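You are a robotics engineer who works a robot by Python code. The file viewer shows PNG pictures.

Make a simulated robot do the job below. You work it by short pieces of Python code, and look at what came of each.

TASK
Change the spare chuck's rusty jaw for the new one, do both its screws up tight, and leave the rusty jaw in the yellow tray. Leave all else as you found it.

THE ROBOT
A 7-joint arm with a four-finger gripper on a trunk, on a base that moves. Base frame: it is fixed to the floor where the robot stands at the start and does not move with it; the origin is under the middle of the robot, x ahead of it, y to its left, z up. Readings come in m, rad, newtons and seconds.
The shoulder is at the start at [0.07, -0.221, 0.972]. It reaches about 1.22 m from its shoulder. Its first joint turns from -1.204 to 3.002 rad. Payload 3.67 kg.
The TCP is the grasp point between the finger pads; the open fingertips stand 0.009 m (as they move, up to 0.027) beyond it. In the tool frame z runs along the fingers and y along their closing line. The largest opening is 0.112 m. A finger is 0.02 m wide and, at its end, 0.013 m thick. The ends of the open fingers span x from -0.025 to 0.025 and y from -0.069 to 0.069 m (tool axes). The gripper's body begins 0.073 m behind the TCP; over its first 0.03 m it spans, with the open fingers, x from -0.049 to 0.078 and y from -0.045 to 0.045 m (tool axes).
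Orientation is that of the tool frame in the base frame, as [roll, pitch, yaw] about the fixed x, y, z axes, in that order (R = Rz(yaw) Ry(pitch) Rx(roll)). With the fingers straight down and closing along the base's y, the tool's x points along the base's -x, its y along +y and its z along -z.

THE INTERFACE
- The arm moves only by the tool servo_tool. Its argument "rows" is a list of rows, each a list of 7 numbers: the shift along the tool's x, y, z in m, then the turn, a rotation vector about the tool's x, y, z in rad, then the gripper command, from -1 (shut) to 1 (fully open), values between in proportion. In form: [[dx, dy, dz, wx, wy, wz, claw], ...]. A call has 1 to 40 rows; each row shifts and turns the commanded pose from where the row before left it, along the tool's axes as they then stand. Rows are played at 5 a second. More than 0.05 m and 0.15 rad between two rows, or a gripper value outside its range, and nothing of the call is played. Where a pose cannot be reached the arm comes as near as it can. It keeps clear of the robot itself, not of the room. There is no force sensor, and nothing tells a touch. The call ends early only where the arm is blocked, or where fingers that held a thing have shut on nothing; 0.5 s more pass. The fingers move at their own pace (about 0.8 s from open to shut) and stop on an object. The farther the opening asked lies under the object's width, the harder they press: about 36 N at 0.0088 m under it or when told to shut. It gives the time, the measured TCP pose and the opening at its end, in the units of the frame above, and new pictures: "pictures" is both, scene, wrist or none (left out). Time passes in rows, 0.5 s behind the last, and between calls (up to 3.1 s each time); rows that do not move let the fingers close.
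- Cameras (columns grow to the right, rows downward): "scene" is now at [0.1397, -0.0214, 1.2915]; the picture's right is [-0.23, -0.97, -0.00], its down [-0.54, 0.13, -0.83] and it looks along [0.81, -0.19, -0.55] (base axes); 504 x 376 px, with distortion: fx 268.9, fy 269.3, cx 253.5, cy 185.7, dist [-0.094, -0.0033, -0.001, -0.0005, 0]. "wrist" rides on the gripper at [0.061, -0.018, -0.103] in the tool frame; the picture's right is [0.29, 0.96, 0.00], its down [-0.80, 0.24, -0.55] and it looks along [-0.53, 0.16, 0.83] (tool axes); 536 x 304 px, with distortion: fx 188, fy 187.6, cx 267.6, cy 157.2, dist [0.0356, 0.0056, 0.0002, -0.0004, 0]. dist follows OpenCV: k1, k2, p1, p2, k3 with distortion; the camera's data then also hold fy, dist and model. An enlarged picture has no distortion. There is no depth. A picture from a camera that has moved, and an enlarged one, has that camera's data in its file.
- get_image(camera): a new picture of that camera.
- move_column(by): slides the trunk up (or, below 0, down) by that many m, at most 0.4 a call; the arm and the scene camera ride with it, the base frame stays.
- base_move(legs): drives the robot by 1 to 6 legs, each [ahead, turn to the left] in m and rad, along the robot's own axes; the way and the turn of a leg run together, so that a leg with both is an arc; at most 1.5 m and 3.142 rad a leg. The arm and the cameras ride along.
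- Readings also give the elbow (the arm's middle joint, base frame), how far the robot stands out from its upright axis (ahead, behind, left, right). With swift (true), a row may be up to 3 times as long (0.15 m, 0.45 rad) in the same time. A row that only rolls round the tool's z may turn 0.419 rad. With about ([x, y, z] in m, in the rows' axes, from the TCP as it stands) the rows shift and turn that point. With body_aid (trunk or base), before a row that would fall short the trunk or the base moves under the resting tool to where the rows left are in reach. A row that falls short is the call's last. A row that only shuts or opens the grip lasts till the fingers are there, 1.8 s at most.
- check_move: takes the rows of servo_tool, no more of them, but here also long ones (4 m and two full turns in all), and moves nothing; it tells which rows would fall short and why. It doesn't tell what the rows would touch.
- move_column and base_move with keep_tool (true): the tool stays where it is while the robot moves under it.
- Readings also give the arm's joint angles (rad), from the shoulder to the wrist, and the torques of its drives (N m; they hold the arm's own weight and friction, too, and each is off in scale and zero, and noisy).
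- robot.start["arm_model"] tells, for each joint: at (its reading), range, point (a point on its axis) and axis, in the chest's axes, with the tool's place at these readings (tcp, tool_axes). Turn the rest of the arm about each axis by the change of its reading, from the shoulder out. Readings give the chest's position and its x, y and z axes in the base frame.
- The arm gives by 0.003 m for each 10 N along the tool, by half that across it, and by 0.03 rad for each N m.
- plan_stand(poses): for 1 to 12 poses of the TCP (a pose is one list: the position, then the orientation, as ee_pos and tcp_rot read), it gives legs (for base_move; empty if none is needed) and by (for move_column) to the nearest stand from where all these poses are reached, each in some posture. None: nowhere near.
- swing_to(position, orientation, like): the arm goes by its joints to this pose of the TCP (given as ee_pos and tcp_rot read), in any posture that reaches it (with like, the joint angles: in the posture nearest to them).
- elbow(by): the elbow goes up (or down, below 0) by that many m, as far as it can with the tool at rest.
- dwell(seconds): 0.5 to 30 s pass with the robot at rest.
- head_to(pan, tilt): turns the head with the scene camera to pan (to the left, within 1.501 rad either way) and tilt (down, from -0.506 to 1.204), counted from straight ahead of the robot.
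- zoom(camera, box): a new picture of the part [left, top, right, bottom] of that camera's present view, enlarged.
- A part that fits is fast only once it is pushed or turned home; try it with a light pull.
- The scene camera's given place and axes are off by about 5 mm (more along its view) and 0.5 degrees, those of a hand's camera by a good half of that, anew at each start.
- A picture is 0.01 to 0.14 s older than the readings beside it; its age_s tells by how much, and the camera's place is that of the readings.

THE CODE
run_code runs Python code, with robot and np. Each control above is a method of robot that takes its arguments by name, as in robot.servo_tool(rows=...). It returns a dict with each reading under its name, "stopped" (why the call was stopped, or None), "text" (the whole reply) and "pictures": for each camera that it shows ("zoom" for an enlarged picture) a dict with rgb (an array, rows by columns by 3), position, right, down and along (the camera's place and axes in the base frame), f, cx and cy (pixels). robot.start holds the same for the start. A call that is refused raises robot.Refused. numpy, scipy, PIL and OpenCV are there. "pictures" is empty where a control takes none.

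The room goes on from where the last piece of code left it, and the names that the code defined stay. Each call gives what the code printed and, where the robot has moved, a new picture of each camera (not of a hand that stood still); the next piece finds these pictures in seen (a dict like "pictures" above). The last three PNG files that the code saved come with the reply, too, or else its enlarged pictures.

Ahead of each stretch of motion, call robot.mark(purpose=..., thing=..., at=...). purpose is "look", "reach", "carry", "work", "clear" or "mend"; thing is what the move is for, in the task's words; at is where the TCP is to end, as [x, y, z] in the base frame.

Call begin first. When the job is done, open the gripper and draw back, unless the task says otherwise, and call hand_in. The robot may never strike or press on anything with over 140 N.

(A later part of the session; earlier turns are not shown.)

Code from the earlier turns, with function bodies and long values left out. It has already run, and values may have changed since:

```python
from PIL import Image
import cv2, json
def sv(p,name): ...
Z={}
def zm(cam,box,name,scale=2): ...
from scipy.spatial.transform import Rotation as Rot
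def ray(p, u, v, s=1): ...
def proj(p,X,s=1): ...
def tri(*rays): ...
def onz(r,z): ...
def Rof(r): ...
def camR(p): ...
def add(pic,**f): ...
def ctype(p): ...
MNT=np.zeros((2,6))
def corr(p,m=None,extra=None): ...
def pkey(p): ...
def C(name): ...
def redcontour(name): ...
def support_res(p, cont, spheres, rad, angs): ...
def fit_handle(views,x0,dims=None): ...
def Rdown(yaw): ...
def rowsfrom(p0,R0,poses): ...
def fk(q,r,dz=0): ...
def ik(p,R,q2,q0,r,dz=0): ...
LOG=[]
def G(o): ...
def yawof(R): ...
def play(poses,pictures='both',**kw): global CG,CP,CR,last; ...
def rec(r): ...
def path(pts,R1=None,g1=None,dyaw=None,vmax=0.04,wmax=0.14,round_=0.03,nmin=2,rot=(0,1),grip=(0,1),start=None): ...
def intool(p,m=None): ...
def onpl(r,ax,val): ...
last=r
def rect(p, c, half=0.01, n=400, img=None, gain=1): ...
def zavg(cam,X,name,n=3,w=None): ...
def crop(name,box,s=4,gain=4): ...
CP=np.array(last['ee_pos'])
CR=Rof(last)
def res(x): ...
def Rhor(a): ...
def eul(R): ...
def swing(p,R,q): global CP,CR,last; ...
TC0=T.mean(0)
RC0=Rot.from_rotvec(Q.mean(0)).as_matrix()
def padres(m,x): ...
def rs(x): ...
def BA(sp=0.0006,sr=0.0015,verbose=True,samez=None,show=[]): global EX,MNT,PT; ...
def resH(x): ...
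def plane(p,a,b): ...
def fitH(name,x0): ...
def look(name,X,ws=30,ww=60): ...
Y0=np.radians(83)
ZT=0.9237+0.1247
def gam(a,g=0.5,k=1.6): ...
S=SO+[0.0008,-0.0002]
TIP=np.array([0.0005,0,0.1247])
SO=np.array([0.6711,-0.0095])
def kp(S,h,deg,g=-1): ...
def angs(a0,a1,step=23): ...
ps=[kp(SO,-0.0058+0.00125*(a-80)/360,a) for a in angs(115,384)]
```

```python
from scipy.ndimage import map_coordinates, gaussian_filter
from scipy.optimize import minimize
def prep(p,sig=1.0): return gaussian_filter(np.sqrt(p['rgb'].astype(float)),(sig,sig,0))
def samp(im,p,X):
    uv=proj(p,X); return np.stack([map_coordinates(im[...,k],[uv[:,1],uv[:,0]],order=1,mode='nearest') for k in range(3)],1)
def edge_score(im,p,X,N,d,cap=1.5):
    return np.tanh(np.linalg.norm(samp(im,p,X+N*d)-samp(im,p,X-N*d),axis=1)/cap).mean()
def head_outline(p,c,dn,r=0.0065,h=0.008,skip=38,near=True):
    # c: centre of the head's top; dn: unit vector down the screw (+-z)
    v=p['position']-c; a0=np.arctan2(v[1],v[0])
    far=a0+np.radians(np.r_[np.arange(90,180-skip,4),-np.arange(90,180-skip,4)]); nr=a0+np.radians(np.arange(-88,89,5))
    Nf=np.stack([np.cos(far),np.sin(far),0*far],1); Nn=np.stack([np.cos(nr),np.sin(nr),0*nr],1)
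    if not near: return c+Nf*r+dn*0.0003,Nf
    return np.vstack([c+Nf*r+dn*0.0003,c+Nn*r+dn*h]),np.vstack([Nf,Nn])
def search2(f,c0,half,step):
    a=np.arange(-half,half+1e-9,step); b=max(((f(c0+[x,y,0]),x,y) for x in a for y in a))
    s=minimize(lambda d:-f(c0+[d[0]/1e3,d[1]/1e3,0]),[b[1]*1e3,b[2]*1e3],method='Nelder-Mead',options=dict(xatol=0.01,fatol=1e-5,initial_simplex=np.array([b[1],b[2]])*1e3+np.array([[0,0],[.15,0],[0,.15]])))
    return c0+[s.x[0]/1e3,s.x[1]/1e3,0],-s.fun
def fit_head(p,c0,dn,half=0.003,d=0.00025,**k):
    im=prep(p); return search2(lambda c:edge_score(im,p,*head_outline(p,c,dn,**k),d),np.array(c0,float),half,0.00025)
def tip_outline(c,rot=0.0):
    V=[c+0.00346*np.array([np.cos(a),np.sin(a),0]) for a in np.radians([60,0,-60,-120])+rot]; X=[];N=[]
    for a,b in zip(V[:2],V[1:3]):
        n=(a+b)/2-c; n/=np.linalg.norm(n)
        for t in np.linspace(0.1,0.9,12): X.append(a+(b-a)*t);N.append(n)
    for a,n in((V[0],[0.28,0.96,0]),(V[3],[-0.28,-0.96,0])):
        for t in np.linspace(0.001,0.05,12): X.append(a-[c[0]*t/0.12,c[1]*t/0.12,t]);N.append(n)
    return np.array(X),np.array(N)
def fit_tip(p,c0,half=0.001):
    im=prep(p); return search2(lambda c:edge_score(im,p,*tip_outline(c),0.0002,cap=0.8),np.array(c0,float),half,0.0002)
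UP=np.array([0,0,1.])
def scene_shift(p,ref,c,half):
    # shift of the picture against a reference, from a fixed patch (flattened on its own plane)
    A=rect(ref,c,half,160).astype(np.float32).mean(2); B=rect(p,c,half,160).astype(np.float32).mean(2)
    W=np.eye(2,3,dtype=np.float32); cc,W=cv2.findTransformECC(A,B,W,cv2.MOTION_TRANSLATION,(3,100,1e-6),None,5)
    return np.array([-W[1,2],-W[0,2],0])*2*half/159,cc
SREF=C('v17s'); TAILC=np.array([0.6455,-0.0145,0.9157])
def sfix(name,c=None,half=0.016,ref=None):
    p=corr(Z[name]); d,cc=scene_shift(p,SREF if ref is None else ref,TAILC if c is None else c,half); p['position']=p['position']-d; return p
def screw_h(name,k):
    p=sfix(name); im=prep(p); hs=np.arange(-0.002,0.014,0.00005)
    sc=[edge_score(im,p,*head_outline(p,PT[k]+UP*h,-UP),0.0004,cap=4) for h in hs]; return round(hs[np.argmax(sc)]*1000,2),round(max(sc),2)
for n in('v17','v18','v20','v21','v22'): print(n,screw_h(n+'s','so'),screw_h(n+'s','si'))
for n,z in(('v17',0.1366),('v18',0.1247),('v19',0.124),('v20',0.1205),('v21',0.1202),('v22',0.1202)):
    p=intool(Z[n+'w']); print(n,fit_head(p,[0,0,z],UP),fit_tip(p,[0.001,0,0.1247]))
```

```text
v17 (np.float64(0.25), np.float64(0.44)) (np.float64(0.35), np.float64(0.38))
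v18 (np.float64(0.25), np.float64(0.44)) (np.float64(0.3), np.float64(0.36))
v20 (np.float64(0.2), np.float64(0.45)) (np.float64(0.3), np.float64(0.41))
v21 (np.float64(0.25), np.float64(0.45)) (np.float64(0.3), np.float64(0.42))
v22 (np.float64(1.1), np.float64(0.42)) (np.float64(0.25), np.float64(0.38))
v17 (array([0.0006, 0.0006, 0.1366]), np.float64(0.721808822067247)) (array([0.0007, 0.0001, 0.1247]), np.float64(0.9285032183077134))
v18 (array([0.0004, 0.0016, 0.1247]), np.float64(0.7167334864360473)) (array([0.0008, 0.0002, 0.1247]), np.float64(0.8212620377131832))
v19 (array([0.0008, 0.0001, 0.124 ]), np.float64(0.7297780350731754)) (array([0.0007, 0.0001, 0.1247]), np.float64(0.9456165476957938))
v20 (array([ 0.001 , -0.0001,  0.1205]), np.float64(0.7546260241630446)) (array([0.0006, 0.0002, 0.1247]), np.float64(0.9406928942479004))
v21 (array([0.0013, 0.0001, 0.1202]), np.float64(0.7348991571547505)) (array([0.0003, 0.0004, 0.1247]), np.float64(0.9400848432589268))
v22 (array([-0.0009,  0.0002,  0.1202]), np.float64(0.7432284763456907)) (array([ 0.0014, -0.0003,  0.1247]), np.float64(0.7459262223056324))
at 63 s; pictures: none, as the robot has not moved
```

```python
NV=[22]
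def meas(k,h,show=True):
    # h: height of the screw's top over its tight place. Gives socket minus tip in the base frame.
    global TIPM
    NV[0]+=1; n='v%d'%NV[0]
    ps=[robot.zoom(camera='wrist',box=[238,76,298,110])['pictures']['zoom'] for _ in range(2)]
    q=dict(ps[0]); q['rgb']=np.mean([a['rgb'] for a in ps],0).round().astype(np.uint8); Z[n+'w']=q
    s=robot.zoom(camera='scene',box=[244,251,278,277])['pictures']['zoom']; Z[n+'s']=s
    zr=(last['ee_pos'][2]+(q['position']-Rof(last)@TC0)[2])/2
    p=intool(q); t,st=fit_tip(p,[0,0,0.1247],half=0.003); o,so_=fit_head(p,[0,0,zr-0.9237-h],UP,half=0.004)
    d=Rof(last)@(o-t); TIPM=t
    try: sh=screw_h(n+'s',k)
    except Exception as e: sh=str(e)[:40]
    print(n,'tip',np.round(t[:2]*1e3,2),round(st,2),'socket',np.round(o[:2]*1e3,2),round(so_,2),'socket-tip (base) mm',np.round(d*1e3,2),'screw h',sh)
    A=gam(rect(p,o,half=0.008,n=400),0.5,1.4)
    for c,r_,col in((o,0.0065,(0,255,0)),(onz((p['position'],t-p['position']),o[2]),0.00346,(255,0,0))):
        for a in np.radians(np.arange(0,360,60)):
            X=c+r_*np.array([np.cos(a),np.sin(a),0])-o; cv2.circle(A,(int(round(199.5-X[1]*24937)),int(round(199.5-X[0]*24937))),2,col,-1)
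    B=cv2.resize(gam(s['rgb'],0.6,1.0),(536,400),interpolation=cv2.INTER_CUBIC)
    Image.fromarray(np.hstack([A[:,::-1],B])).save('m.png'); return d
def rewind(S,h,a0,a1,S1=None):
    S1=S if S1 is None else S1
    ps=[kp(S,h-0.002,a0-0.7),kp(S,h+0.002,a0-1),kp(S,h+0.005,a0-1)]; A=angs(a0-1,a1)
    ps+=[kp(S+(S1-S)*(i+1)/len(A),h+(0.005 if i<len(A)-3 else 0.0045-0.001*(i-len(A)+3)),a) for i,a in enumerate(A)]
    return ps+[kp(S1,h+0.0013,a1)]
ps=rewind(SO,0.0009,384,81.5); c=robot.check_move(rows=rowsfrom(CP,CR,ps))['text']; print(c)
if c.startswith('every'): r=play(ps,pictures='wrist'); d=meas('so',0.0009)
```

```text
every row is in reach
t 66.7 cmd [ 0.671  -0.01    1.0506] yaw 1.422 read-cmd mm [-0.7  0.3  0.6] mrad [-0.6  2.7  4.6] gap 0.0847
  q [2.784, -0.253, -0.276, 2.346, 0.607, -0.597, 1.452] tau [27.72, 4.19, -6.53, -9.65, -0.16, 0.42, -0.2] chest z 1.1924
  cam in cmd frame [  61.54  -17.82 -104.7 ] [-0.503  -0.3773  1.2364]
{"joints allow a turn about the tool's z of": [0.0, -6.109]}
v23 tip [ 1.67 -0.43] 0.93 socket [ 0.52 -0.3 ] 0.73 socket-tip (base) mm [-0.05 -1.16 -2.66] screw h (np.float64(1.05), np.float64(0.39))
at 67 s; pictures: scene, wrist, m.png
```

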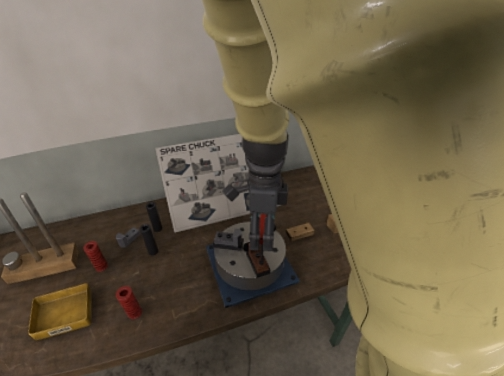

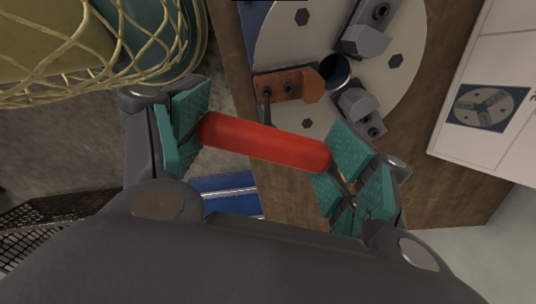

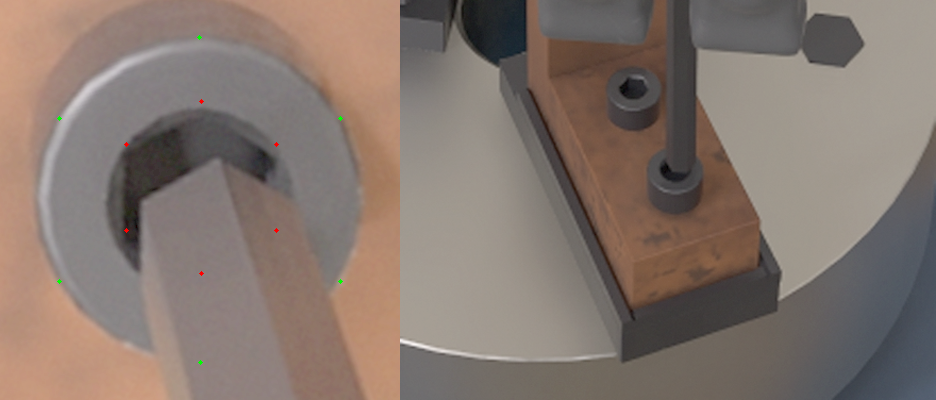

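```python
def tip_score(im,p,c):
    X,N=tip_outline(c); e=edge_score(im,p,X[:24],N[:24],0.0002,cap=0.8)+1.5*edge_score(im,p,X[24:],N[24:],0.0002,cap=1.5)
    # the two near faces must be of one colour from the tip upward
    I=X[:24]-N[:24]*0.0003; a=samp(im,p,I); pen=np.mean([np.tanh(np.linalg.norm(a-samp(im,p,I-UP*t),axis=1)/1.5).mean() for t in (0.006,0.012,0.02)])
    return (e-1.5*pen)/2.5
def fit_tip(p,c0,half=0.001):
    im=prep(p); return search2(lambda c:tip_score(im,p,c),np.array(c0,float),half,0.0002)
for n in('v17','v18','v19'): print(fit_tip(intool(Z[n+'w']),[0,0,0.1247],0.003))
d=meas('so',0.0009); zm('wrist',[170,70,380,200],'w24')
A=Z['w16']['rgb'].mean(2);B=Z['w24']['rgb'].mean(2); Image.fromarray(np.clip(np.stack([A,B,B],2)*2,0,255).astype(np.uint8)).resize((1072,612)).save('w24.png')
```

```text
(array([0.0006, 0.0001, 0.1247]), np.float64(0.7683785864814394))
(array([0.0007, 0.0002, 0.1247]), np.float64(0.5103446807020648))
(array([0.0006, 0.0002, 0.1247]), np.float64(0.5578063163384573))
v24 tip [-0.76  0.29] 0.57 socket [ 0.51 -0.3 ] 0.72 socket-tip (base) mm [-0.41  1.35 -2.67] screw h (np.float64(1.05), np.float64(0.4))
at 67 s; pictures: m.png, w24.png
```

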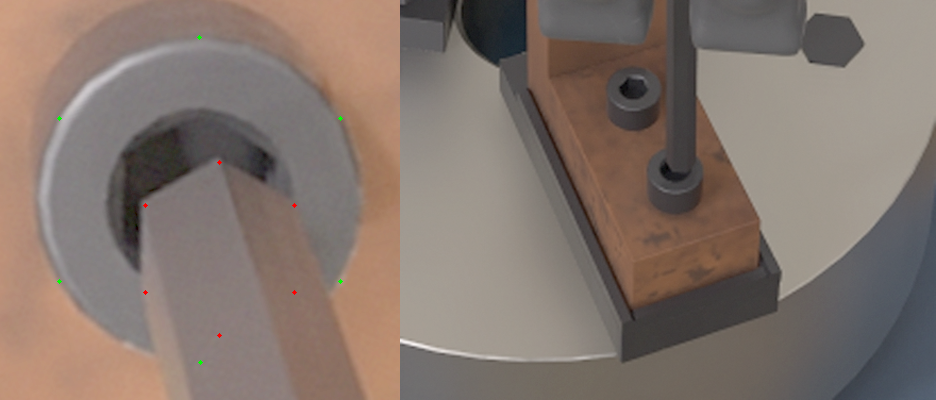

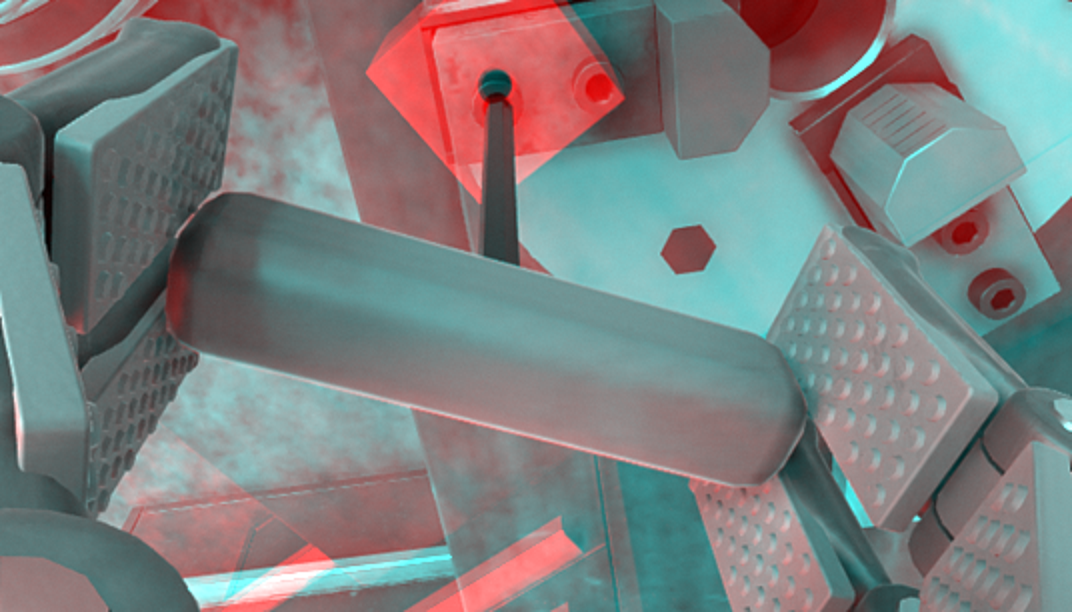

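```python
_ft=fit_tip
def fit_tip(p,c0,half=0.001):
    c,s=_ft(p,c0,half); return c+[0.0002,0,0],s
def zerr(r):
    w=r['pictures']['wrist']; return ((r['ee_pos'][2]+(w['position']-Rof(r)@TC0)[2])/2-CP[2])
def seat(S,h,a,sgn=1):
    ps=[kp(S,h+0.0008,a),kp(S,h-0.0003,a),kp(S,h-0.0015,a+0.5*sgn),kp(S,h-0.003,a+1.5*sgn),kp(S,h-0.0042,a+3*sgn),kp(S,h-0.0045,a+5*sgn)]
    r=play(ps,pictures='wrist'); e=zerr(r); print('z err',round(e*1e3,1)); return e<0.0022
def stroke(S,h,a0,a1,pitch=0.00125,pre=0.0055):
    return [kp(S,h-pre+pitch*(a-a0)/360,a) for a in angs(a0,a1)]
S=SO+[-0.0003,0.001]
ok=seat(S,0.0009,81.5); d=meas('so',0.0009)
```

```text
t 68.4 cmd [ 0.6708 -0.009   1.0448] yaw 1.510 read-cmd mm [-1.1  0.7  1.4] mrad [-4.2 -2.3 -0.7] gap 0.0847
  q [2.78, -0.234, -0.257, 2.351, 0.585, -0.564, 1.398] tau [27.08, 4.07, -5.84, -9.2, -0.15, 0.67, -0.15] chest z 1.1924
  cam in cmd frame [  61.28  -20.15 -102.9 ] [-0.508  -0.3769  1.2418]
{"joints allow a turn about the tool's z of": [0.175, -6.109]}
z err 1.0
v25 tip [-1.39  0.54] 0.53 socket [-0.63  0.22] 0.74 socket-tip (base) mm [-0.28  0.79  3.49] screw h (np.float64(1.1), np.float64(0.38))
at 68 s; pictures: scene, wrist, m.png
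```

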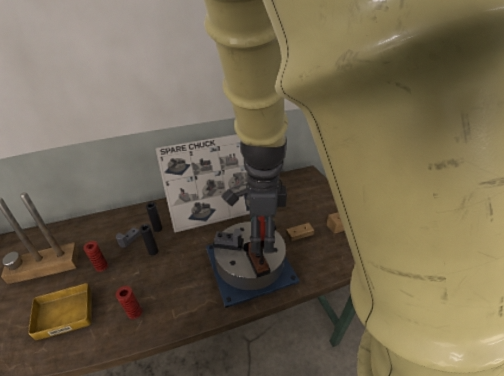

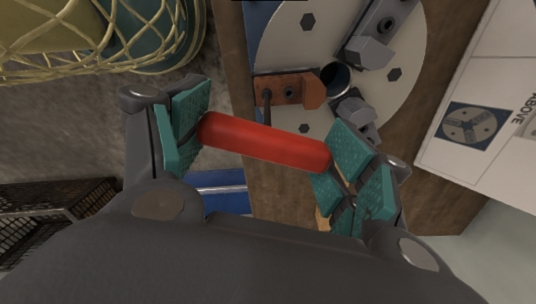

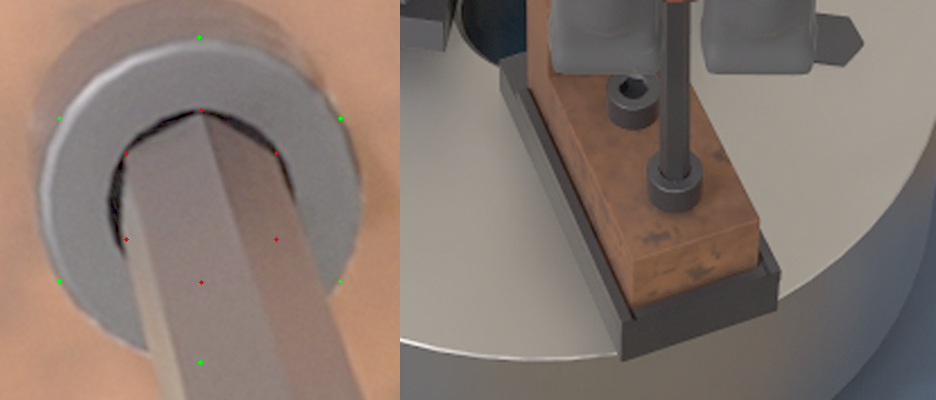

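```python
TIP=np.array([0,0,0.1247]); SO=np.array([0.671,-0.0096])
r=play(stroke(SO,0.0009,86.5,384),pictures='wrist'); d=meas('so',0.0019)
```

```text
t 71.7 cmd [ 0.671  -0.0096  1.0448] yaw 0.419 read-cmd mm [0.8 0.5 1.7] mrad [ 7.4 -7.7  5.1] gap 0.0847
  q [2.73, 0.824, 0.367, 2.353, -1.154, -1.002, -2.166] tau [24.81, -20.25, 9.06, -6.1, -0.1, -0.12, -0.17] chest z 1.1927
  cam in cmd frame [  58.33  -17.92 -105.67] [-0.4969 -0.3696  1.2367]
{"joints allow a turn about the tool's z of": [5.411, -0.873]}
v26 tip [-2.05  0.5 ] 0.47 socket [-1.36  0.22] 0.73 socket-tip (base) mm [0.49 0.52 3.44] screw h (np.float64(2.2), np.float64(0.39))
at 72 s; pictures: scene, wrist, m.png
```

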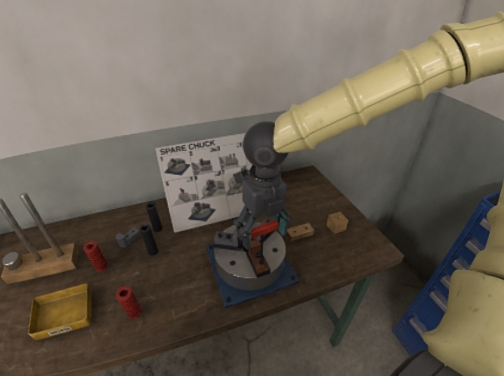

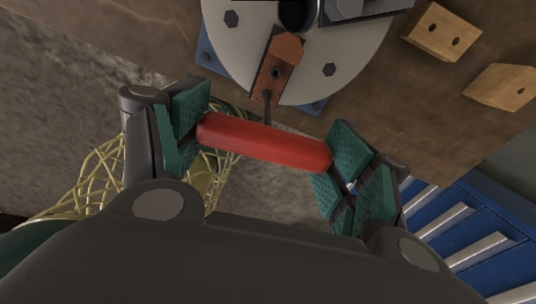

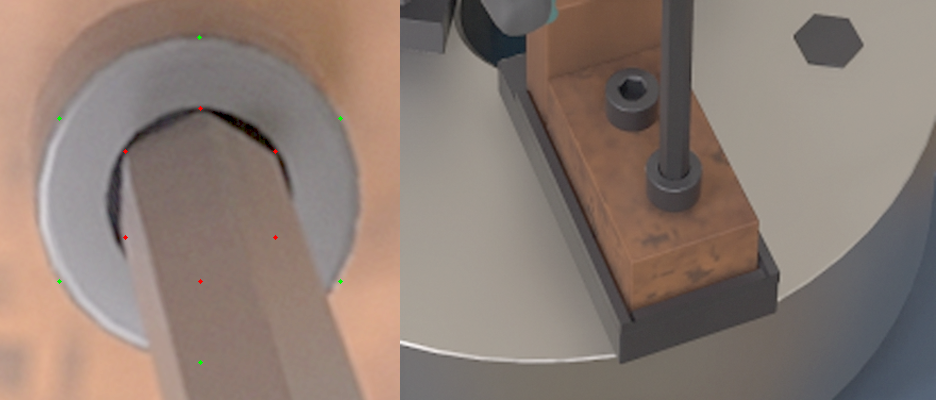

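```python
def stroke(S,h,a0,a1,pitch=0.00125,pre=0.0055,S0=None):
    A=angs(a0,a1); S0=S if S0 is None else S0
    return [kp(S+(S0-S)*max(0,1-(i+1)/4)-np.array([0.0012,0.0008])*(a-81)/303,h-pre+pitch*(a-a0)/360,a) for i,a in enumerate(A)]
def tipxy(): return (CP+CR@TIP)[:2]
def cycle_out(k,S,h,a_from=384,a_in=81.5,a_to=384):
    global TIP
    S0=tipxy(); TIP0=TIP.copy(); TIP=np.array([TIPM[0]+0.0008,0.0002,0.1247])
    r=play(rewind(tipxy(),h,a_from,a_in,S),pictures='wrist')
    if r['stopped']: return
    d=meas(k,h)
    if np.linalg.norm(d[:2])>0.002: print('large offset'); return
    if not seat(S+d[:2]*0.85,h,a_in): meas(k,h); print('not seated'); return
    TIP=TIP*[0.5,1,1]
    r=play(stroke(S,h,a_in+5,a_to,S0=tipxy()),pictures='wrist'); meas(k,h+0.001); return True
cycle_out('so',SO,0.00195)
```

```text
t 75.9 cmd [ 0.671  -0.0083  1.0516] yaw 1.422 read-cmd mm [0.4 0.3 0.8] mrad [0.2 1.6 1.6] gap 0.0847
  q [2.787, -0.255, -0.274, 2.344, 0.609, -0.597, 1.456] tau [27.88, 4.03, -7.15, -9.53, -0.18, 0.21, -0.23] chest z 1.1922
  cam in cmd frame [  60.08  -17.66 -103.45] [-0.5023 -0.3767  1.2381]
{"joints allow a turn about the tool's z of": [0.0, -6.109]}
v27 tip [-0.63  0.24] 0.57 socket [-1.05 -0.4 ] 0.71 socket-tip (base) mm [-0.69 -0.33 -2.09] screw h (np.float64(2.15), np.float64(0.36))
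t 77.6 cmd [ 0.6703 -0.0086  1.0458] yaw 1.510 read-cmd mm [-0.4  1.   1.9] mrad [-1.2 -2.5 -3.7] gap 0.0847
  q [2.786, -0.234, -0.258, 2.349, 0.585, -0.569, 1.4] tau [27.38, 3.94, -5.82, -7.7, -0.12, -0.09, -0.19] chest z 1.1923
  cam in cmd frame [  61.82  -18.3  -103.75] [-0.5031 -0.3759  1.2432]
{"joints allow a turn about the tool's z of": [0.175, -6.109]}
z err 1.6
t 81.0 cmd [ 0.6703 -0.01    1.0459] yaw 0.419 read-cmd mm [-0.2  0.3  0.3] mrad [ 4.6 -8.9  2.1] gap 0.0847
  q [2.728, 0.826, 0.37, 2.353, -1.154, -1.005, -2.162] tau [23.42, -20.65, 8.96, -5.24, 0.3, -0.35, -0.1] chest z 1.1927
  cam in cmd frame [  61.32  -17.97 -104.72] [-0.4986 -0.367   1.2386]
{"joints allow a turn about the tool's z of": [5.411, -0.873]}
v28 tip [-2.07  0.43] 0.46 socket [-1.14  0.03] 0.74 socket-tip (base) mm [0.65 0.72 4.56] screw h (np.float64(3.05), np.float64(0.39))
at 81 s; pictures: scene, wrist, m.png
```

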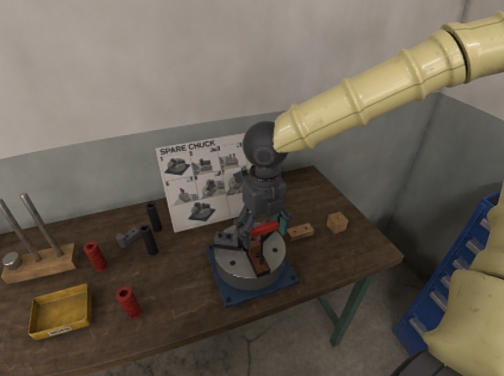

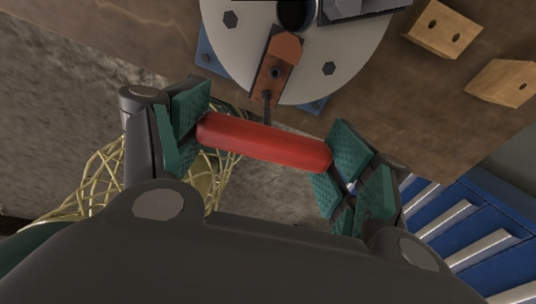

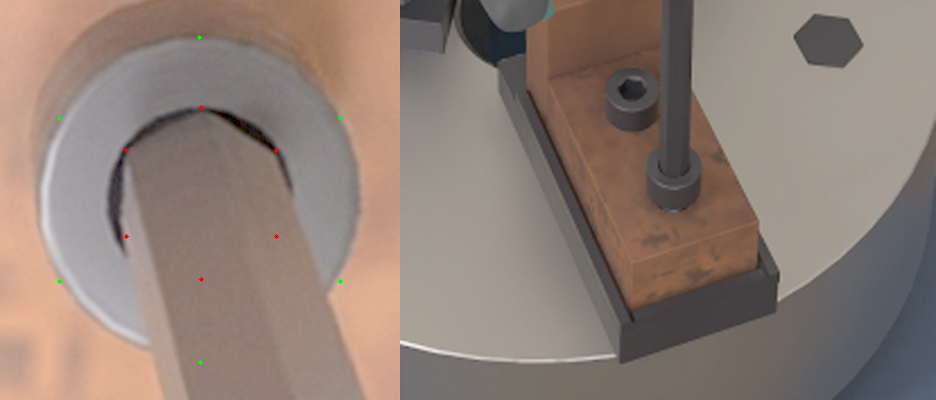

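```python
TIPH=np.array([-0.0006,0.00025,0.1247])
def rec(r):
    w=r['pictures'].get('wrist')
    LOG.append(dict(CP=CP.copy(),CR=CR.copy(),p=np.array(r['ee_pos']),R=Rof(r),q=r['joint angles'],tau=r['joint torques'],w=None if w is None else (w['position'],camR(w)),r={k:v for k,v in r.items() if k!='pictures'}))
    print('t',r['clock'],'cmd',CP,'yaw %.1f'%np.degrees(yawof(CR)),'err mm',np.round((np.array(r['ee_pos'])-CP)*1000,1),'mrad',np.round(Rot.from_matrix(Rof(r)@CR.T).as_rotvec()*1000,1),'gap',r['finger_gap'],'q2,7',r['joint angles'][1],r['joint angles'][6],'tau1,4,7',[r['joint torques'][i] for i in(0,3,6)])
def cycle_out(k,S,h,a_from=384,a_in=81.5,a_to=384):
    global TIP,TIPH
    TIP=TIPH.copy()
    r=play(rewind(tipxy(),h,a_from,a_in,S+[-0.0003,0.0003]),pictures='wrist')
    if r['stopped']: return
    d=meas(k,h)
    if np.linalg.norm(d[:2])>0.002: print('large offset'); return
    TIPH=TIPM.copy()
    if not seat(tipxy()+d[:2]*0.85,h,a_in): meas(k,h); print('not seated'); return
    TIP=TIP*[0.5,1,1]
    r=play(stroke(S,h,a_in+5,a_to,S0=tipxy()),pictures='wrist'); meas(k,h+0.001); return True
cycle_out('so',SO,0.0029)
```

```text
t 85.1 cmd [ 0.6705 -0.0087  1.0526] yaw 81.5 err mm [-0.4  0.1  1.7] mrad [ 0.5 -3.7  1.6] gap 0.0847 q2,7 -0.258 1.454 tau1,4,7 [27.97, -9.18, -0.2]
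v29 tip [-0.58  0.13] 0.63 socket [-0.53  0.29] 0.72 socket-tip (base) mm [ 0.17  0.03 -2.76] screw h (np.float64(2.95), np.float64(0.36))
t 86.6 cmd [ 0.6706 -0.0087  1.0468] yaw 86.5 err mm [ 1.3 -0.   0.4] mrad [ 4.1  1.3 -1.7] gap 0.0847 q2,7 -0.229 1.395 tau1,4,7 [26.61, -8.68, -0.19]
z err 1.3
t 90.1 cmd [ 0.67   -0.01    1.0468] yaw 24.0 err mm [1.5 0.4 3.3] mrad [11.1 -3.8  4.2] gap 0.0847 q2,7 0.833 -2.169 tau1,4,7 [24.38, -5.01, -0.18]
v30 tip [-1.7   0.25] 0.44 socket [-1.37  0.02] 0.75 socket-tip (base) mm [0.21 0.31 2.32] screw h (np.float64(4.5), np.float64(0.4))
at 90 s; pictures: scene, wrist, m.png
```

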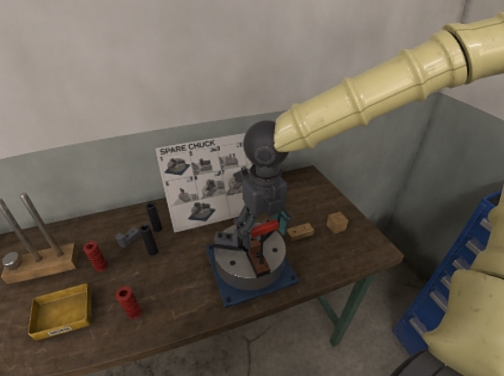

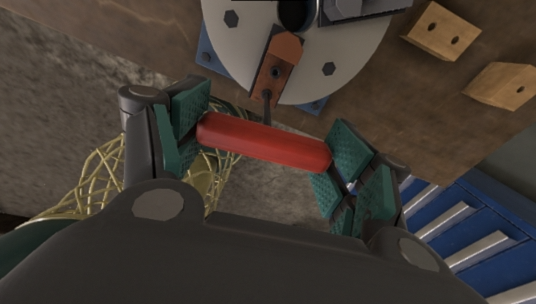

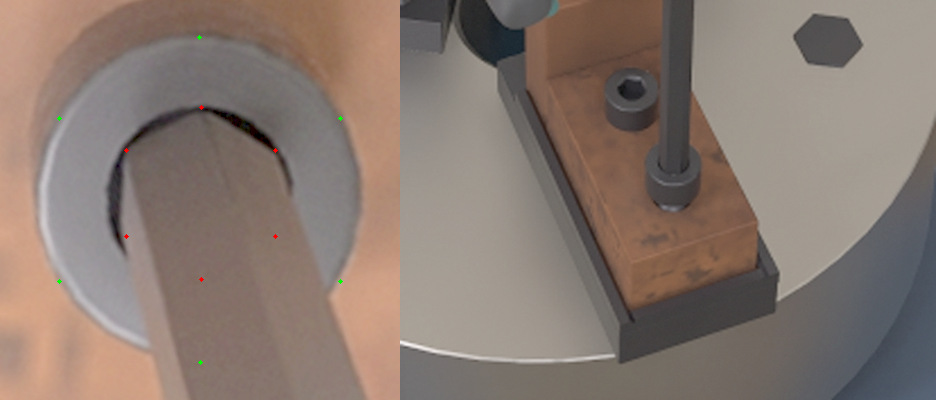

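```python
def head_pts(p,c):
    v=p['position']-c; a0=np.arctan2(v[1],v[0]); t=np.array([-np.sin(a0),np.cos(a0),0]); u=np.cross(v/np.linalg.norm(v),t); u*=np.sign(u[2])
    A,B=np.meshgrid(np.arange(-0.0075,0.0076,0.0003),np.arange(-0.0095,0.005,0.0003)); A=A.ravel();B=B.ravel()
    m=((abs(A)>0.0044)|((B<-0.0035)&(B>-0.008)))&((A/0.0076)**2+(np.where(B>0,B,np.minimum(B+0.005,0))/0.0062)**2<1)
    return A[m,None]*t+B[m,None]*u,t
def screw_h2(name,k,ref='v18s',kref='so'):
    p=sfix(name);q=sfix(ref); O,t=head_pts(q,PT[kref]); T=samp(prep(q,0.8),q,PT[kref]+O); T=T-T.mean(0); im=prep(p,0.8)
    def f(x):
        S_=samp(im,p,PT[k]+O+UP*x[0]/1e3+t*x[1]/1e3); S_=S_-S_.mean(0); return -(S_*T).sum()/np.sqrt((S_**2).sum()*(T**2).sum())
    h0=min(np.arange(-1,14,0.3),key=lambda h:f([h,0])); s=minimize(f,[h0,0.01],method='Nelder-Mead',options=dict(initial_simplex=[[h0,0],[h0+.2,0],[h0,.2]])); return np.round(s.x,2),round(-s.fun,2)
for n in(20,21,22,23,25,26,27,28,29,30): print(n,screw_h2('v%ds'%n,'so'),screw_h2('v%ds'%n,'si'))
screw_h=screw_h2
```

```text
20 (array([-0.  ,  0.03]), np.float64(0.99)) (array([ 0.08, -0.15]), np.float64(0.82))
21 (array([0.08, 0.03]), np.float64(0.99)) (array([ 0.05, -0.17]), np.float64(0.81))
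22 (array([ 1.09, -0.04]), np.float64(0.97)) (array([ 0.07, -0.24]), np.float64(0.82))
23 (array([1.  , 0.17]), np.float64(0.97)) (array([ 0.03, -0.11]), np.float64(0.83))
25 (array([1.04, 0.09]), np.float64(0.98)) (array([ 0.05, -0.14]), np.float64(0.8))
26 (array([ 2.01, -0.03]), np.float64(0.96)) (array([ 0.11, -0.25]), np.float64(0.82))
27 (array([2.02, 0.06]), np.float64(0.97)) (array([-0.02, -0.23]), np.float64(0.8))
28 (array([ 3.05, -0.06]), np.float64(0.95)) (array([ 0.1 , -0.25]), np.float64(0.82))
29 (array([3.03, 0.07]), np.float64(0.97)) (array([ 0.05, -0.16]), np.float64(0.82))
30 (array([ 4.16, -0.07]), np.float64(0.95)) (array([ 0.11, -0.23]), np.float64(0.83))
at 90 s; pictures: none, as the robot has not moved
```

```python
def hnow(k): return screw_h2('v%ds'%NV[0],k)[0][0]/1e3
h=0.00415
for i in range(2):
    if not cycle_out('so',SO,h): break
    h1=hnow('so'); print('rise',h1-h); done=h1-h<0.0008; h=h1
    if done: break
```

```text
t 94.9 cmd [ 0.6707 -0.0087  1.0538] yaw 81.5 err mm [ 0.5 -0.9  1.9] mrad [1.2 1.4 0.6] gap 0.0847 q2,7 -0.258 1.454 tau1,4,7 [26.45, -9.88, -0.11]
v31 tip [-0.04 -0.03] 0.64 socket [-0.02  0.07] 0.75 socket-tip (base) mm [ 0.1   0.02 -3.31] screw h (array([4.13, 0.02]), np.float64(0.96))
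t 96.6 cmd [ 0.6707 -0.0087  1.048 ] yaw 86.5 err mm [ 0.1 -0.   0.9] mrad [-0.1 -1.6  0.3] gap 0.0847 q2,7 -0.232 1.395 tau1,4,7 [27.18, -8.78, -0.16]
z err 1.0
t 100.1 cmd [ 0.67   -0.0102  1.0481] yaw 24.0 err mm [ 0.2 -0.5  0.4] mrad [ 9.4 -2.4  6.1] gap 0.0847 q2,7 0.834 -2.171 tau1,4,7 [25.07, -6.43, -0.2]
v32 tip [-1.56  0.31] 0.43 socket [-0.68 -0.11] 0.76 socket-tip (base) mm [0.62 0.7  4.21] screw h (array([4.9 , 0.14]), np.float64(0.9))
rise 0.0007500000000000007
at 100 s; pictures: scene, wrist, m.png
```

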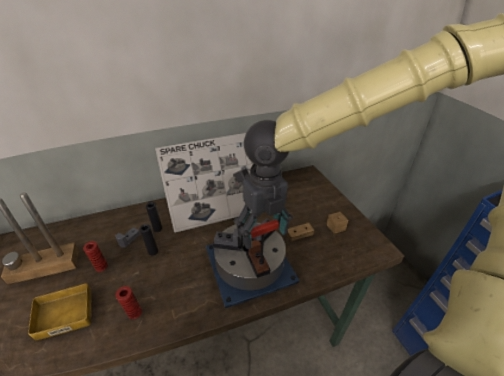

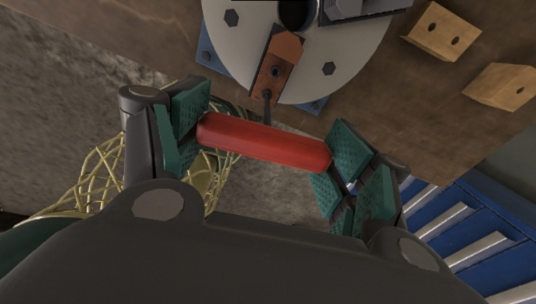

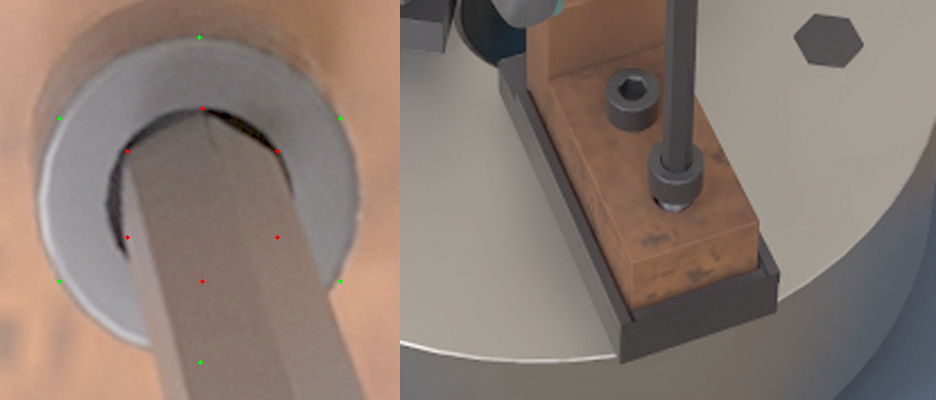

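```python
def wfix(name,k):
    # wrist picture, its place corrected on the jaw's top against v17w
    ref=C('v17w'); p=corr(Z[name]); c=np.r_[PT[k][:2],0.9157]; half=0.02;n=300
    A=rect(ref,c,half,n).astype(np.float32);B=rect(p,c,half,n).astype(np.float32)
    hp=lambda I:(I[...,0]/(cv2.GaussianBlur(I[...,0],(0,0),8)+1)).astype(np.float32)
    yy,xx=np.mgrid[:n,:n]; m=((B[...,0]>1.5*B[...,2])&(B[...,0]>20)&(np.hypot(xx-n/2,yy-n/2)>0.0115/half*n/2)).astype(np.uint8); m=cv2.erode(m,np.ones((7,7)))
    W=np.eye(2,3,dtype=np.float32); cc,W=cv2.findTransformECC(hp(A),hp(B),W,cv2.MOTION_TRANSLATION,(3,100,1e-6),m,15);cc,W=cv2.findTransformECC(hp(A),hp(B),W,cv2.MOTION_AFFINE,(3,100,1e-6),m,3)
    d=W@[n/2,n/2,1]-n/2; p['position']=p['position']-np.array([-d[1],-d[0],0])*2*half/(n-1); return p,cc
for n,h0 in((26,2.08),(28,3.12),(30,4.16),(32,5.0)):
    try:
        p,cc=wfix('v%dw'%n,'so'); print(n,round(cc,2),(fit_head(p,PT['so']+UP*h0/1e3,-UP)[0]-PT['so'])*1e3)
    except Exception as e: print(n,e)
Image.fromarray(np.hstack([gam(rect(sfix('v%ds'%n),PT['so']+UP*h0/1e3,0.014,330),0.6,1.3) for n,h0 in((28,3.12),(30,4.16),(32,5.2))])).save('r.png')
```

```text
26 OpenCV(4.12.0) /io/opencv/modules/video/src/ecc.cpp:589: error: (-7:Iterations do not converge) The algorithm stopped before its convergence. The correlation is going to be minimized. Images may be uncorrelated or non-overlapped in function 'findTransformECC'

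28 0.22 [3.3531 0.4187 3.12  ]
30 OpenCV(4.12.0) /io/opencv/modules/video/src/ecc.cpp:589: error: (-7:Iterations do not converge) The algorithm stopped before its convergence. The correlation is going to be minimized. Images may be uncorrelated or non-overlapped in function 'findTransformECC'

32 OpenCV(4.12.0) /io/opencv/modules/video/src/ecc.cpp:589: error: (-7:Iterations do not converge) The algorithm stopped before its convergence. The correlation is going to be minimized. Images may be uncorrelated or non-overlapped in function 'findTransformECC'
at 100 s; pictures: r.png
```

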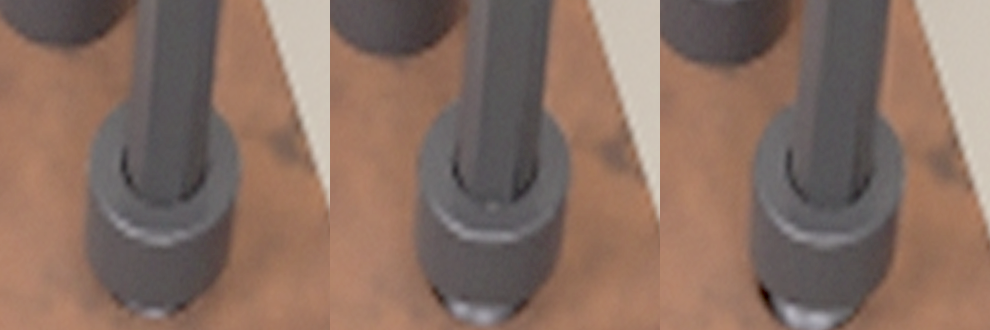

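```python
SI=SO+(PT['si']-PT['so'])[:2]; TIP=np.array([-0.0002,0.0001,0.1247]); TIPH=TIP.copy()
S0=tipxy(); A=angs(383,76.5); n=len(A); S1=SI+[-0.0003,0.0004]
ps=[kp(S0,0.003,383.3),kp(S0,0.007,383),kp(S0,0.011,383)]+[kp(S0+(S1-S0)*min(1,(i+1)/(n-6)),0.011-0.0085*max(0,(i+1-(n-7))/7),a) for i,a in enumerate(A)]+[kp(S1,0.0013,76.5)]
c=robot.check_move(rows=rowsfrom(CP,CR,ps))['text']; print(c)
if c.startswith('every'):
    robot.mark(purpose='work',thing='inner screw of the rusty jaw',at=[SI[0],SI[1],ZT-0.004])
    r=play(ps,pictures='wrist'); d=meas('si',0); print(screw_h2('v%ds'%NV[0],'so'))
```

```text
every row is in reach
Traceback (most recent call last):
  File "code58", line 7, in <module>
    r=play(ps,pictures='wrist'); d=meas('si',0); print(screw_h2('v%ds'%NV[0],'so'))
  File "code14", line 12, in play
    r=robot.servo_tool(rows=rowsfrom(CP,CR,ch),**a); last=r
Refused: row 4 steps farther than a row can; nothing moved
at 100 s; pictures: scene, wrist
```

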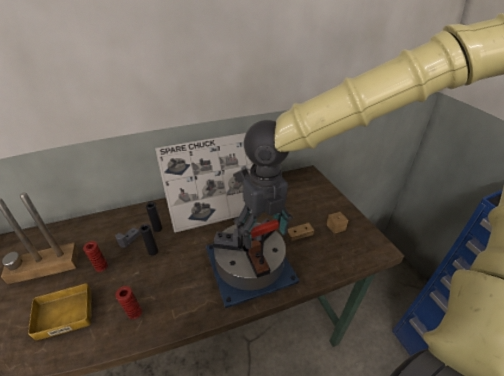

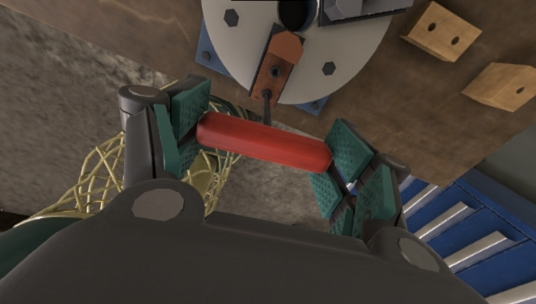

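```python
def hop(S0,S1,h0,h1,a0,a1):
    # key out of one socket (top at h0), over to the other (top at h1), winding the wrist back
    sg_=np.sign(a1-a0); hh=max(h0,h1)+0.006
    ps=[kp(S0,h0-0.002,a0+0.7*sg_),kp(S0,h0+0.002,a0+sg_),kp(S0,hh,a0+sg_)]
    for f,da in((0.15,5),(0.45,13),(0.78,21),(1,29)): ps.append(kp(S0+(S1-S0)*f,hh,a0+da*sg_))
    A=angs(a0+29*sg_,a1); n=len(A); m=int(np.ceil((hh-h1-0.0025)/0.00095))
    ps+=[kp(S1,h1+0.0025+(hh-h1-0.0025)*min(1,(n-1-i)/m),a) for i,a in enumerate(A)]
    return ps+[kp(S1,h1+0.0013,a1)]
r=play(hop(S0,S1,0.005,0,384,76.5),pictures='wrist'); d=meas('si',0); print(screw_h2('v%ds'%NV[0],'so'))
```

```text
t 105.7 cmd [ 0.6955 -0.0011  1.0497] yaw 76.5 err mm [1.1 1.  2. ] mrad [-0.4  2.8 -1.2] gap 0.0847 q2,7 -0.25 1.573 tau1,4,7 [29.84, -10.42, -0.17]
v33 tip [-0.5   0.01] 0.47 socket [-0.51  0.05] 0.63 socket-tip (base) mm [ 0.02 -0.02 -3.57] screw h (array([ 0.1 , -0.15]), np.float64(0.88))
(array([4.76, 0.19]), np.float64(0.91))
at 106 s; pictures: scene, wrist, m.png
```

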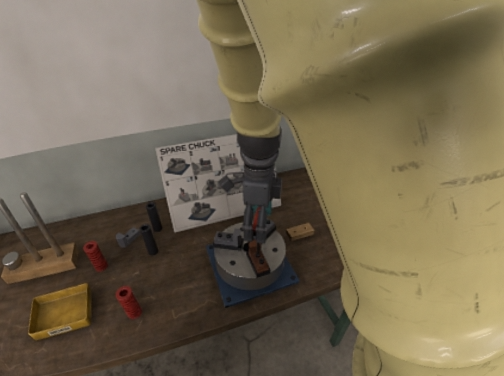

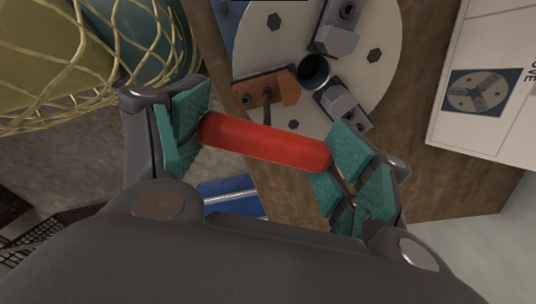

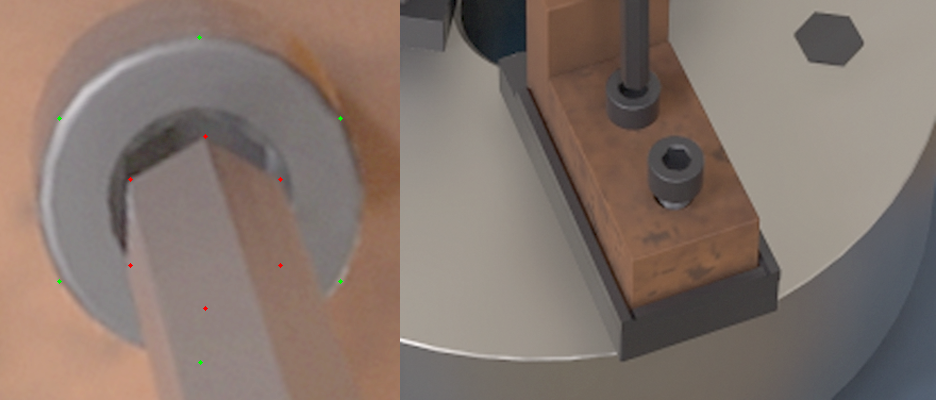

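```python
if seat(tipxy(),0,76.5):
    TIP=np.array([-0.0002,0.0001,0.1247]); S0=tipxy()
    ps=[kp(S0,-0.0056,a) for a in (85,90,96,104)]
    r=play(ps+stroke(SI,0,104,384,S0=S0),pictures='wrist'); meas('si',0.001)
else: meas('si',0)
```

```text
t 107.4 cmd [ 0.6955 -0.0011  1.0439] yaw 81.5 err mm [-0.9 -0.3  3. ] mrad [ 2.3 -5.   2.5] gap 0.0847 q2,7 -0.22 1.506 tau1,4,7 [29.15, -8.76, -0.18]
z err 2.6
v34 tip [-1.18  0.22] 0.41 socket [-0.88  0.01] 0.64 socket-tip (base) mm [-0.17  0.33  1.94] screw h (array([ 0.07, -0.12]), np.float64(0.88))
at 107 s; pictures: scene, wrist, m.png
```

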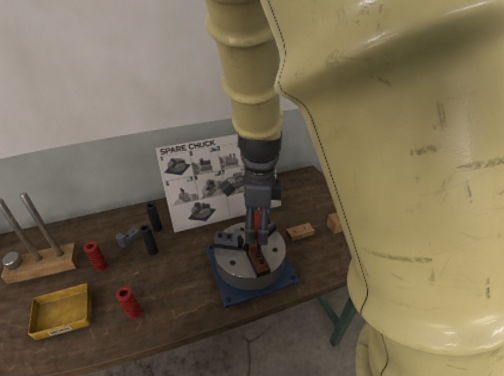

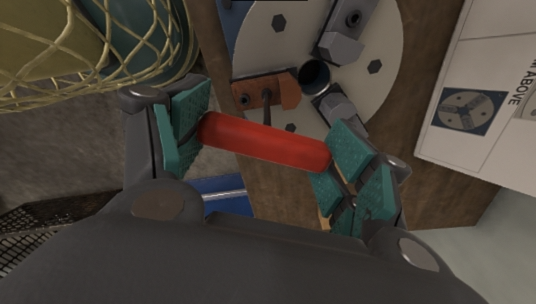

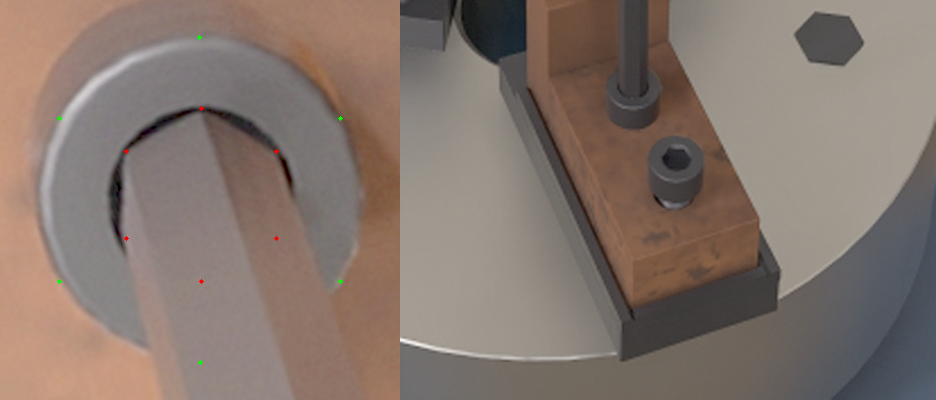

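```python
m_=(PT['pL']+PT['pR'])/2; v_=PT['pL']-PT['pR']; PLUG={'pL':PT['pL'].copy(),'pR':PT['pR'].copy(),'pF':m_+np.array([v_[1],-v_[0],0])*np.sqrt(3)/2}
def plug_obs(p,X):
    A=rect(p,X,0.016,160).astype(float).mean(2); bg=np.median(np.r_[A[:8].ravel(),A[-8:].ravel(),A[:,:8].ravel(),A[:,-8:].ravel()]); fg=np.median(A[70:90,70:90])
    n,lab,st,cen=cv2.connectedComponentsWithStats((A<(bg+fg)/2).astype(np.uint8)); i=lab[80,80]
    area=st[i,4]*(32/159)**2
    if i==0 or not 150<area<235: return None
    return X+np.array([79.5-cen[i][1],79.5-cen[i][0],0])*0.032/159,area
def handpose(full=None):
    if full is None:
        full=robot.get_image(camera='wrist')['pictures']['wrist']; live=True
    else: live=False
    p=corr(full); A=[];B=[]
    for k,X in PLUG.items():
        u,v=proj(p,X)[0]
        if not(12<u<524 and 12<v<292): continue
        o=plug_obs(p,X)
        if o is None: continue
        A.append(o[0]);B.append(X)
    if len(A)<2: return None
    a=(np.array(A)-p['position'])@[1,1j,0]; b=np.array(B)@[1,1j,0]
    (s,t),*_=np.linalg.lstsq(np.stack([a,np.ones(len(a))],1),b,rcond=None)
    cam=np.array([t.real,t.imag,B[0][2]+abs(s)*(p['position'][2]-B[0][2])])
    Rt=Rot.from_rotvec([0,0,np.angle(s)]).as_matrix()@camR(full)@RC0.T
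    return cam-Rt@(TC0+RC0@MNT[1,:3]),round(np.degrees(yawof(Rt)),2),len(A)
print(handpose(),CP,ZT)
for _ in range(2):
    q=robot.zoom(camera='wrist',box=[200,0,450,142])['pictures']['zoom']; print(handpose(q),[plug_obs(corr(q),X) for X in PLUG.values()])
```

```text
(array([ 0.6945, -0.0019,  1.0479]), np.float64(81.48), 3) [ 0.6955 -0.0011  1.0439] 1.0484
(array([ 0.6942, -0.0019,  1.048 ]), np.float64(81.49), 3) [(array([0.6994, 0.0666, 0.8851]), np.float64(212.08274989122268)), (array([ 0.7392, -0.0558,  0.8851]), np.float64(196.40742059253986)), (array([0.8261, 0.0397, 0.8851]), np.float64(220.34571417269888))]
(array([ 0.6942, -0.0019,  1.048 ]), np.float64(81.49), 3) [(array([0.6994, 0.0666, 0.8851]), np.float64(212.0017404374827)), (array([ 0.7392, -0.0558,  0.8851]), np.float64(196.44792531940985)), (array([0.8261, 0.0396, 0.8851]), np.float64(220.22419999208893))]
at 107 s; pictures: 223_zoom.png, 224_zoom.png
```

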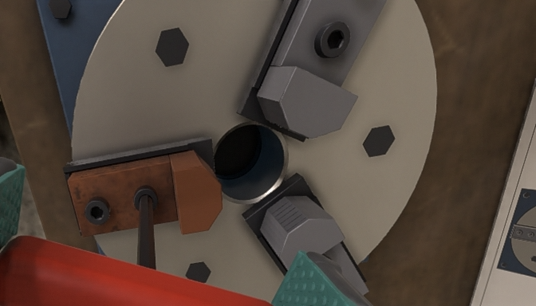

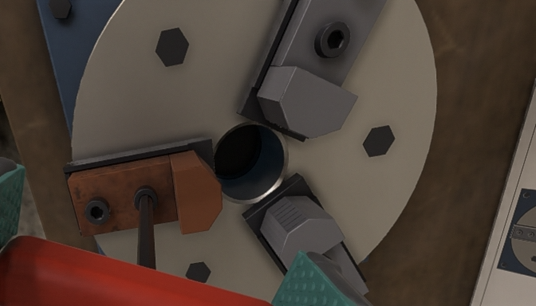

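```python
S0=tipxy()
r=play([kp(S0,-0.0055,a) for a in (80.5,79.5,78.5,77.6,78)],pictures='wrist'); print(zerr(r),handpose(r['pictures']['wrist'])); meas('si',0)
```

```text
t 108.4 cmd [ 0.6955 -0.0011  1.0429] yaw 78.0 err mm [0.4 0.8 0.5] mrad [ 2.1  0.2 -7.4] gap 0.0847 q2,7 -0.234 1.55 tau1,4,7 [28.92, -9.99, -0.18]
0.0010420938164352744 (array([ 0.6957, -0.0023,  1.0464]), np.float64(77.91), 3)
v35 tip [-1.3   0.27] 0.36 socket [-0.27 -0.2 ] 0.62 socket-tip (base) mm [-0.23  1.1   4.46] screw h (array([ 0.08, -0.14]), np.float64(0.88))
at 108 s; pictures: scene, wrist, m.png
```

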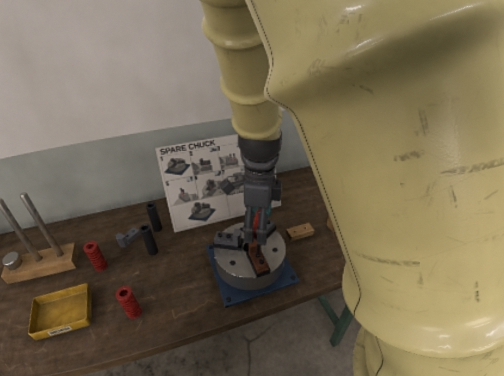

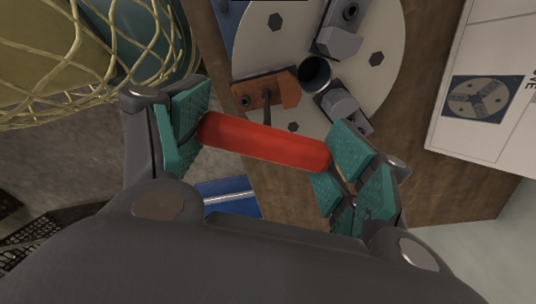

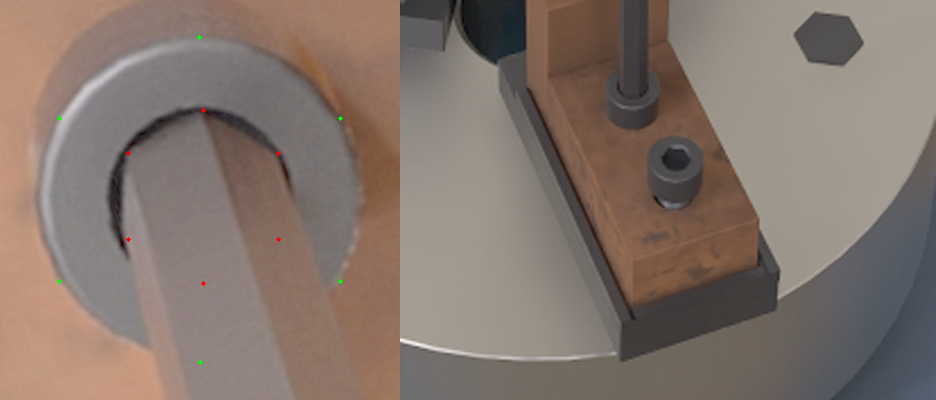

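```python
TIP=np.array([-0.0002,0.0001,0.1247]); S0=tipxy()
ps=[kp(S0,-0.0062,a) for a in (80,83,87,92,98,106)]
r=play(ps+stroke(SI,0,106,384,S0=S0,pre=0.006),pictures='wrist'); meas('si',0.001); print(zerr(r),handpose(r['pictures']['wrist']))
```

```text
t 112.8 cmd [ 0.6948 -0.0023  1.0434] yaw 24.0 err mm [ 0.3 -0.1  3.5] mrad [ 5.8 -1.8  3.1] gap 0.0847 q2,7 0.838 -2.19 tau1,4,7 [26.97, -5.09, -0.16]
v36 tip [ 0.06 -0.  ] 0.43 socket [ 0.42 -0.17] 0.69 socket-tip (base) mm [0.25 0.29 2.06] screw h (array([ 1.01, -0.2 ]), np.float64(0.88))
0.0039770717255169785 (array([ 0.6944, -0.0042,  1.0486]), np.float64(24.17), 2)
at 113 s; pictures: scene, wrist, m.png
```

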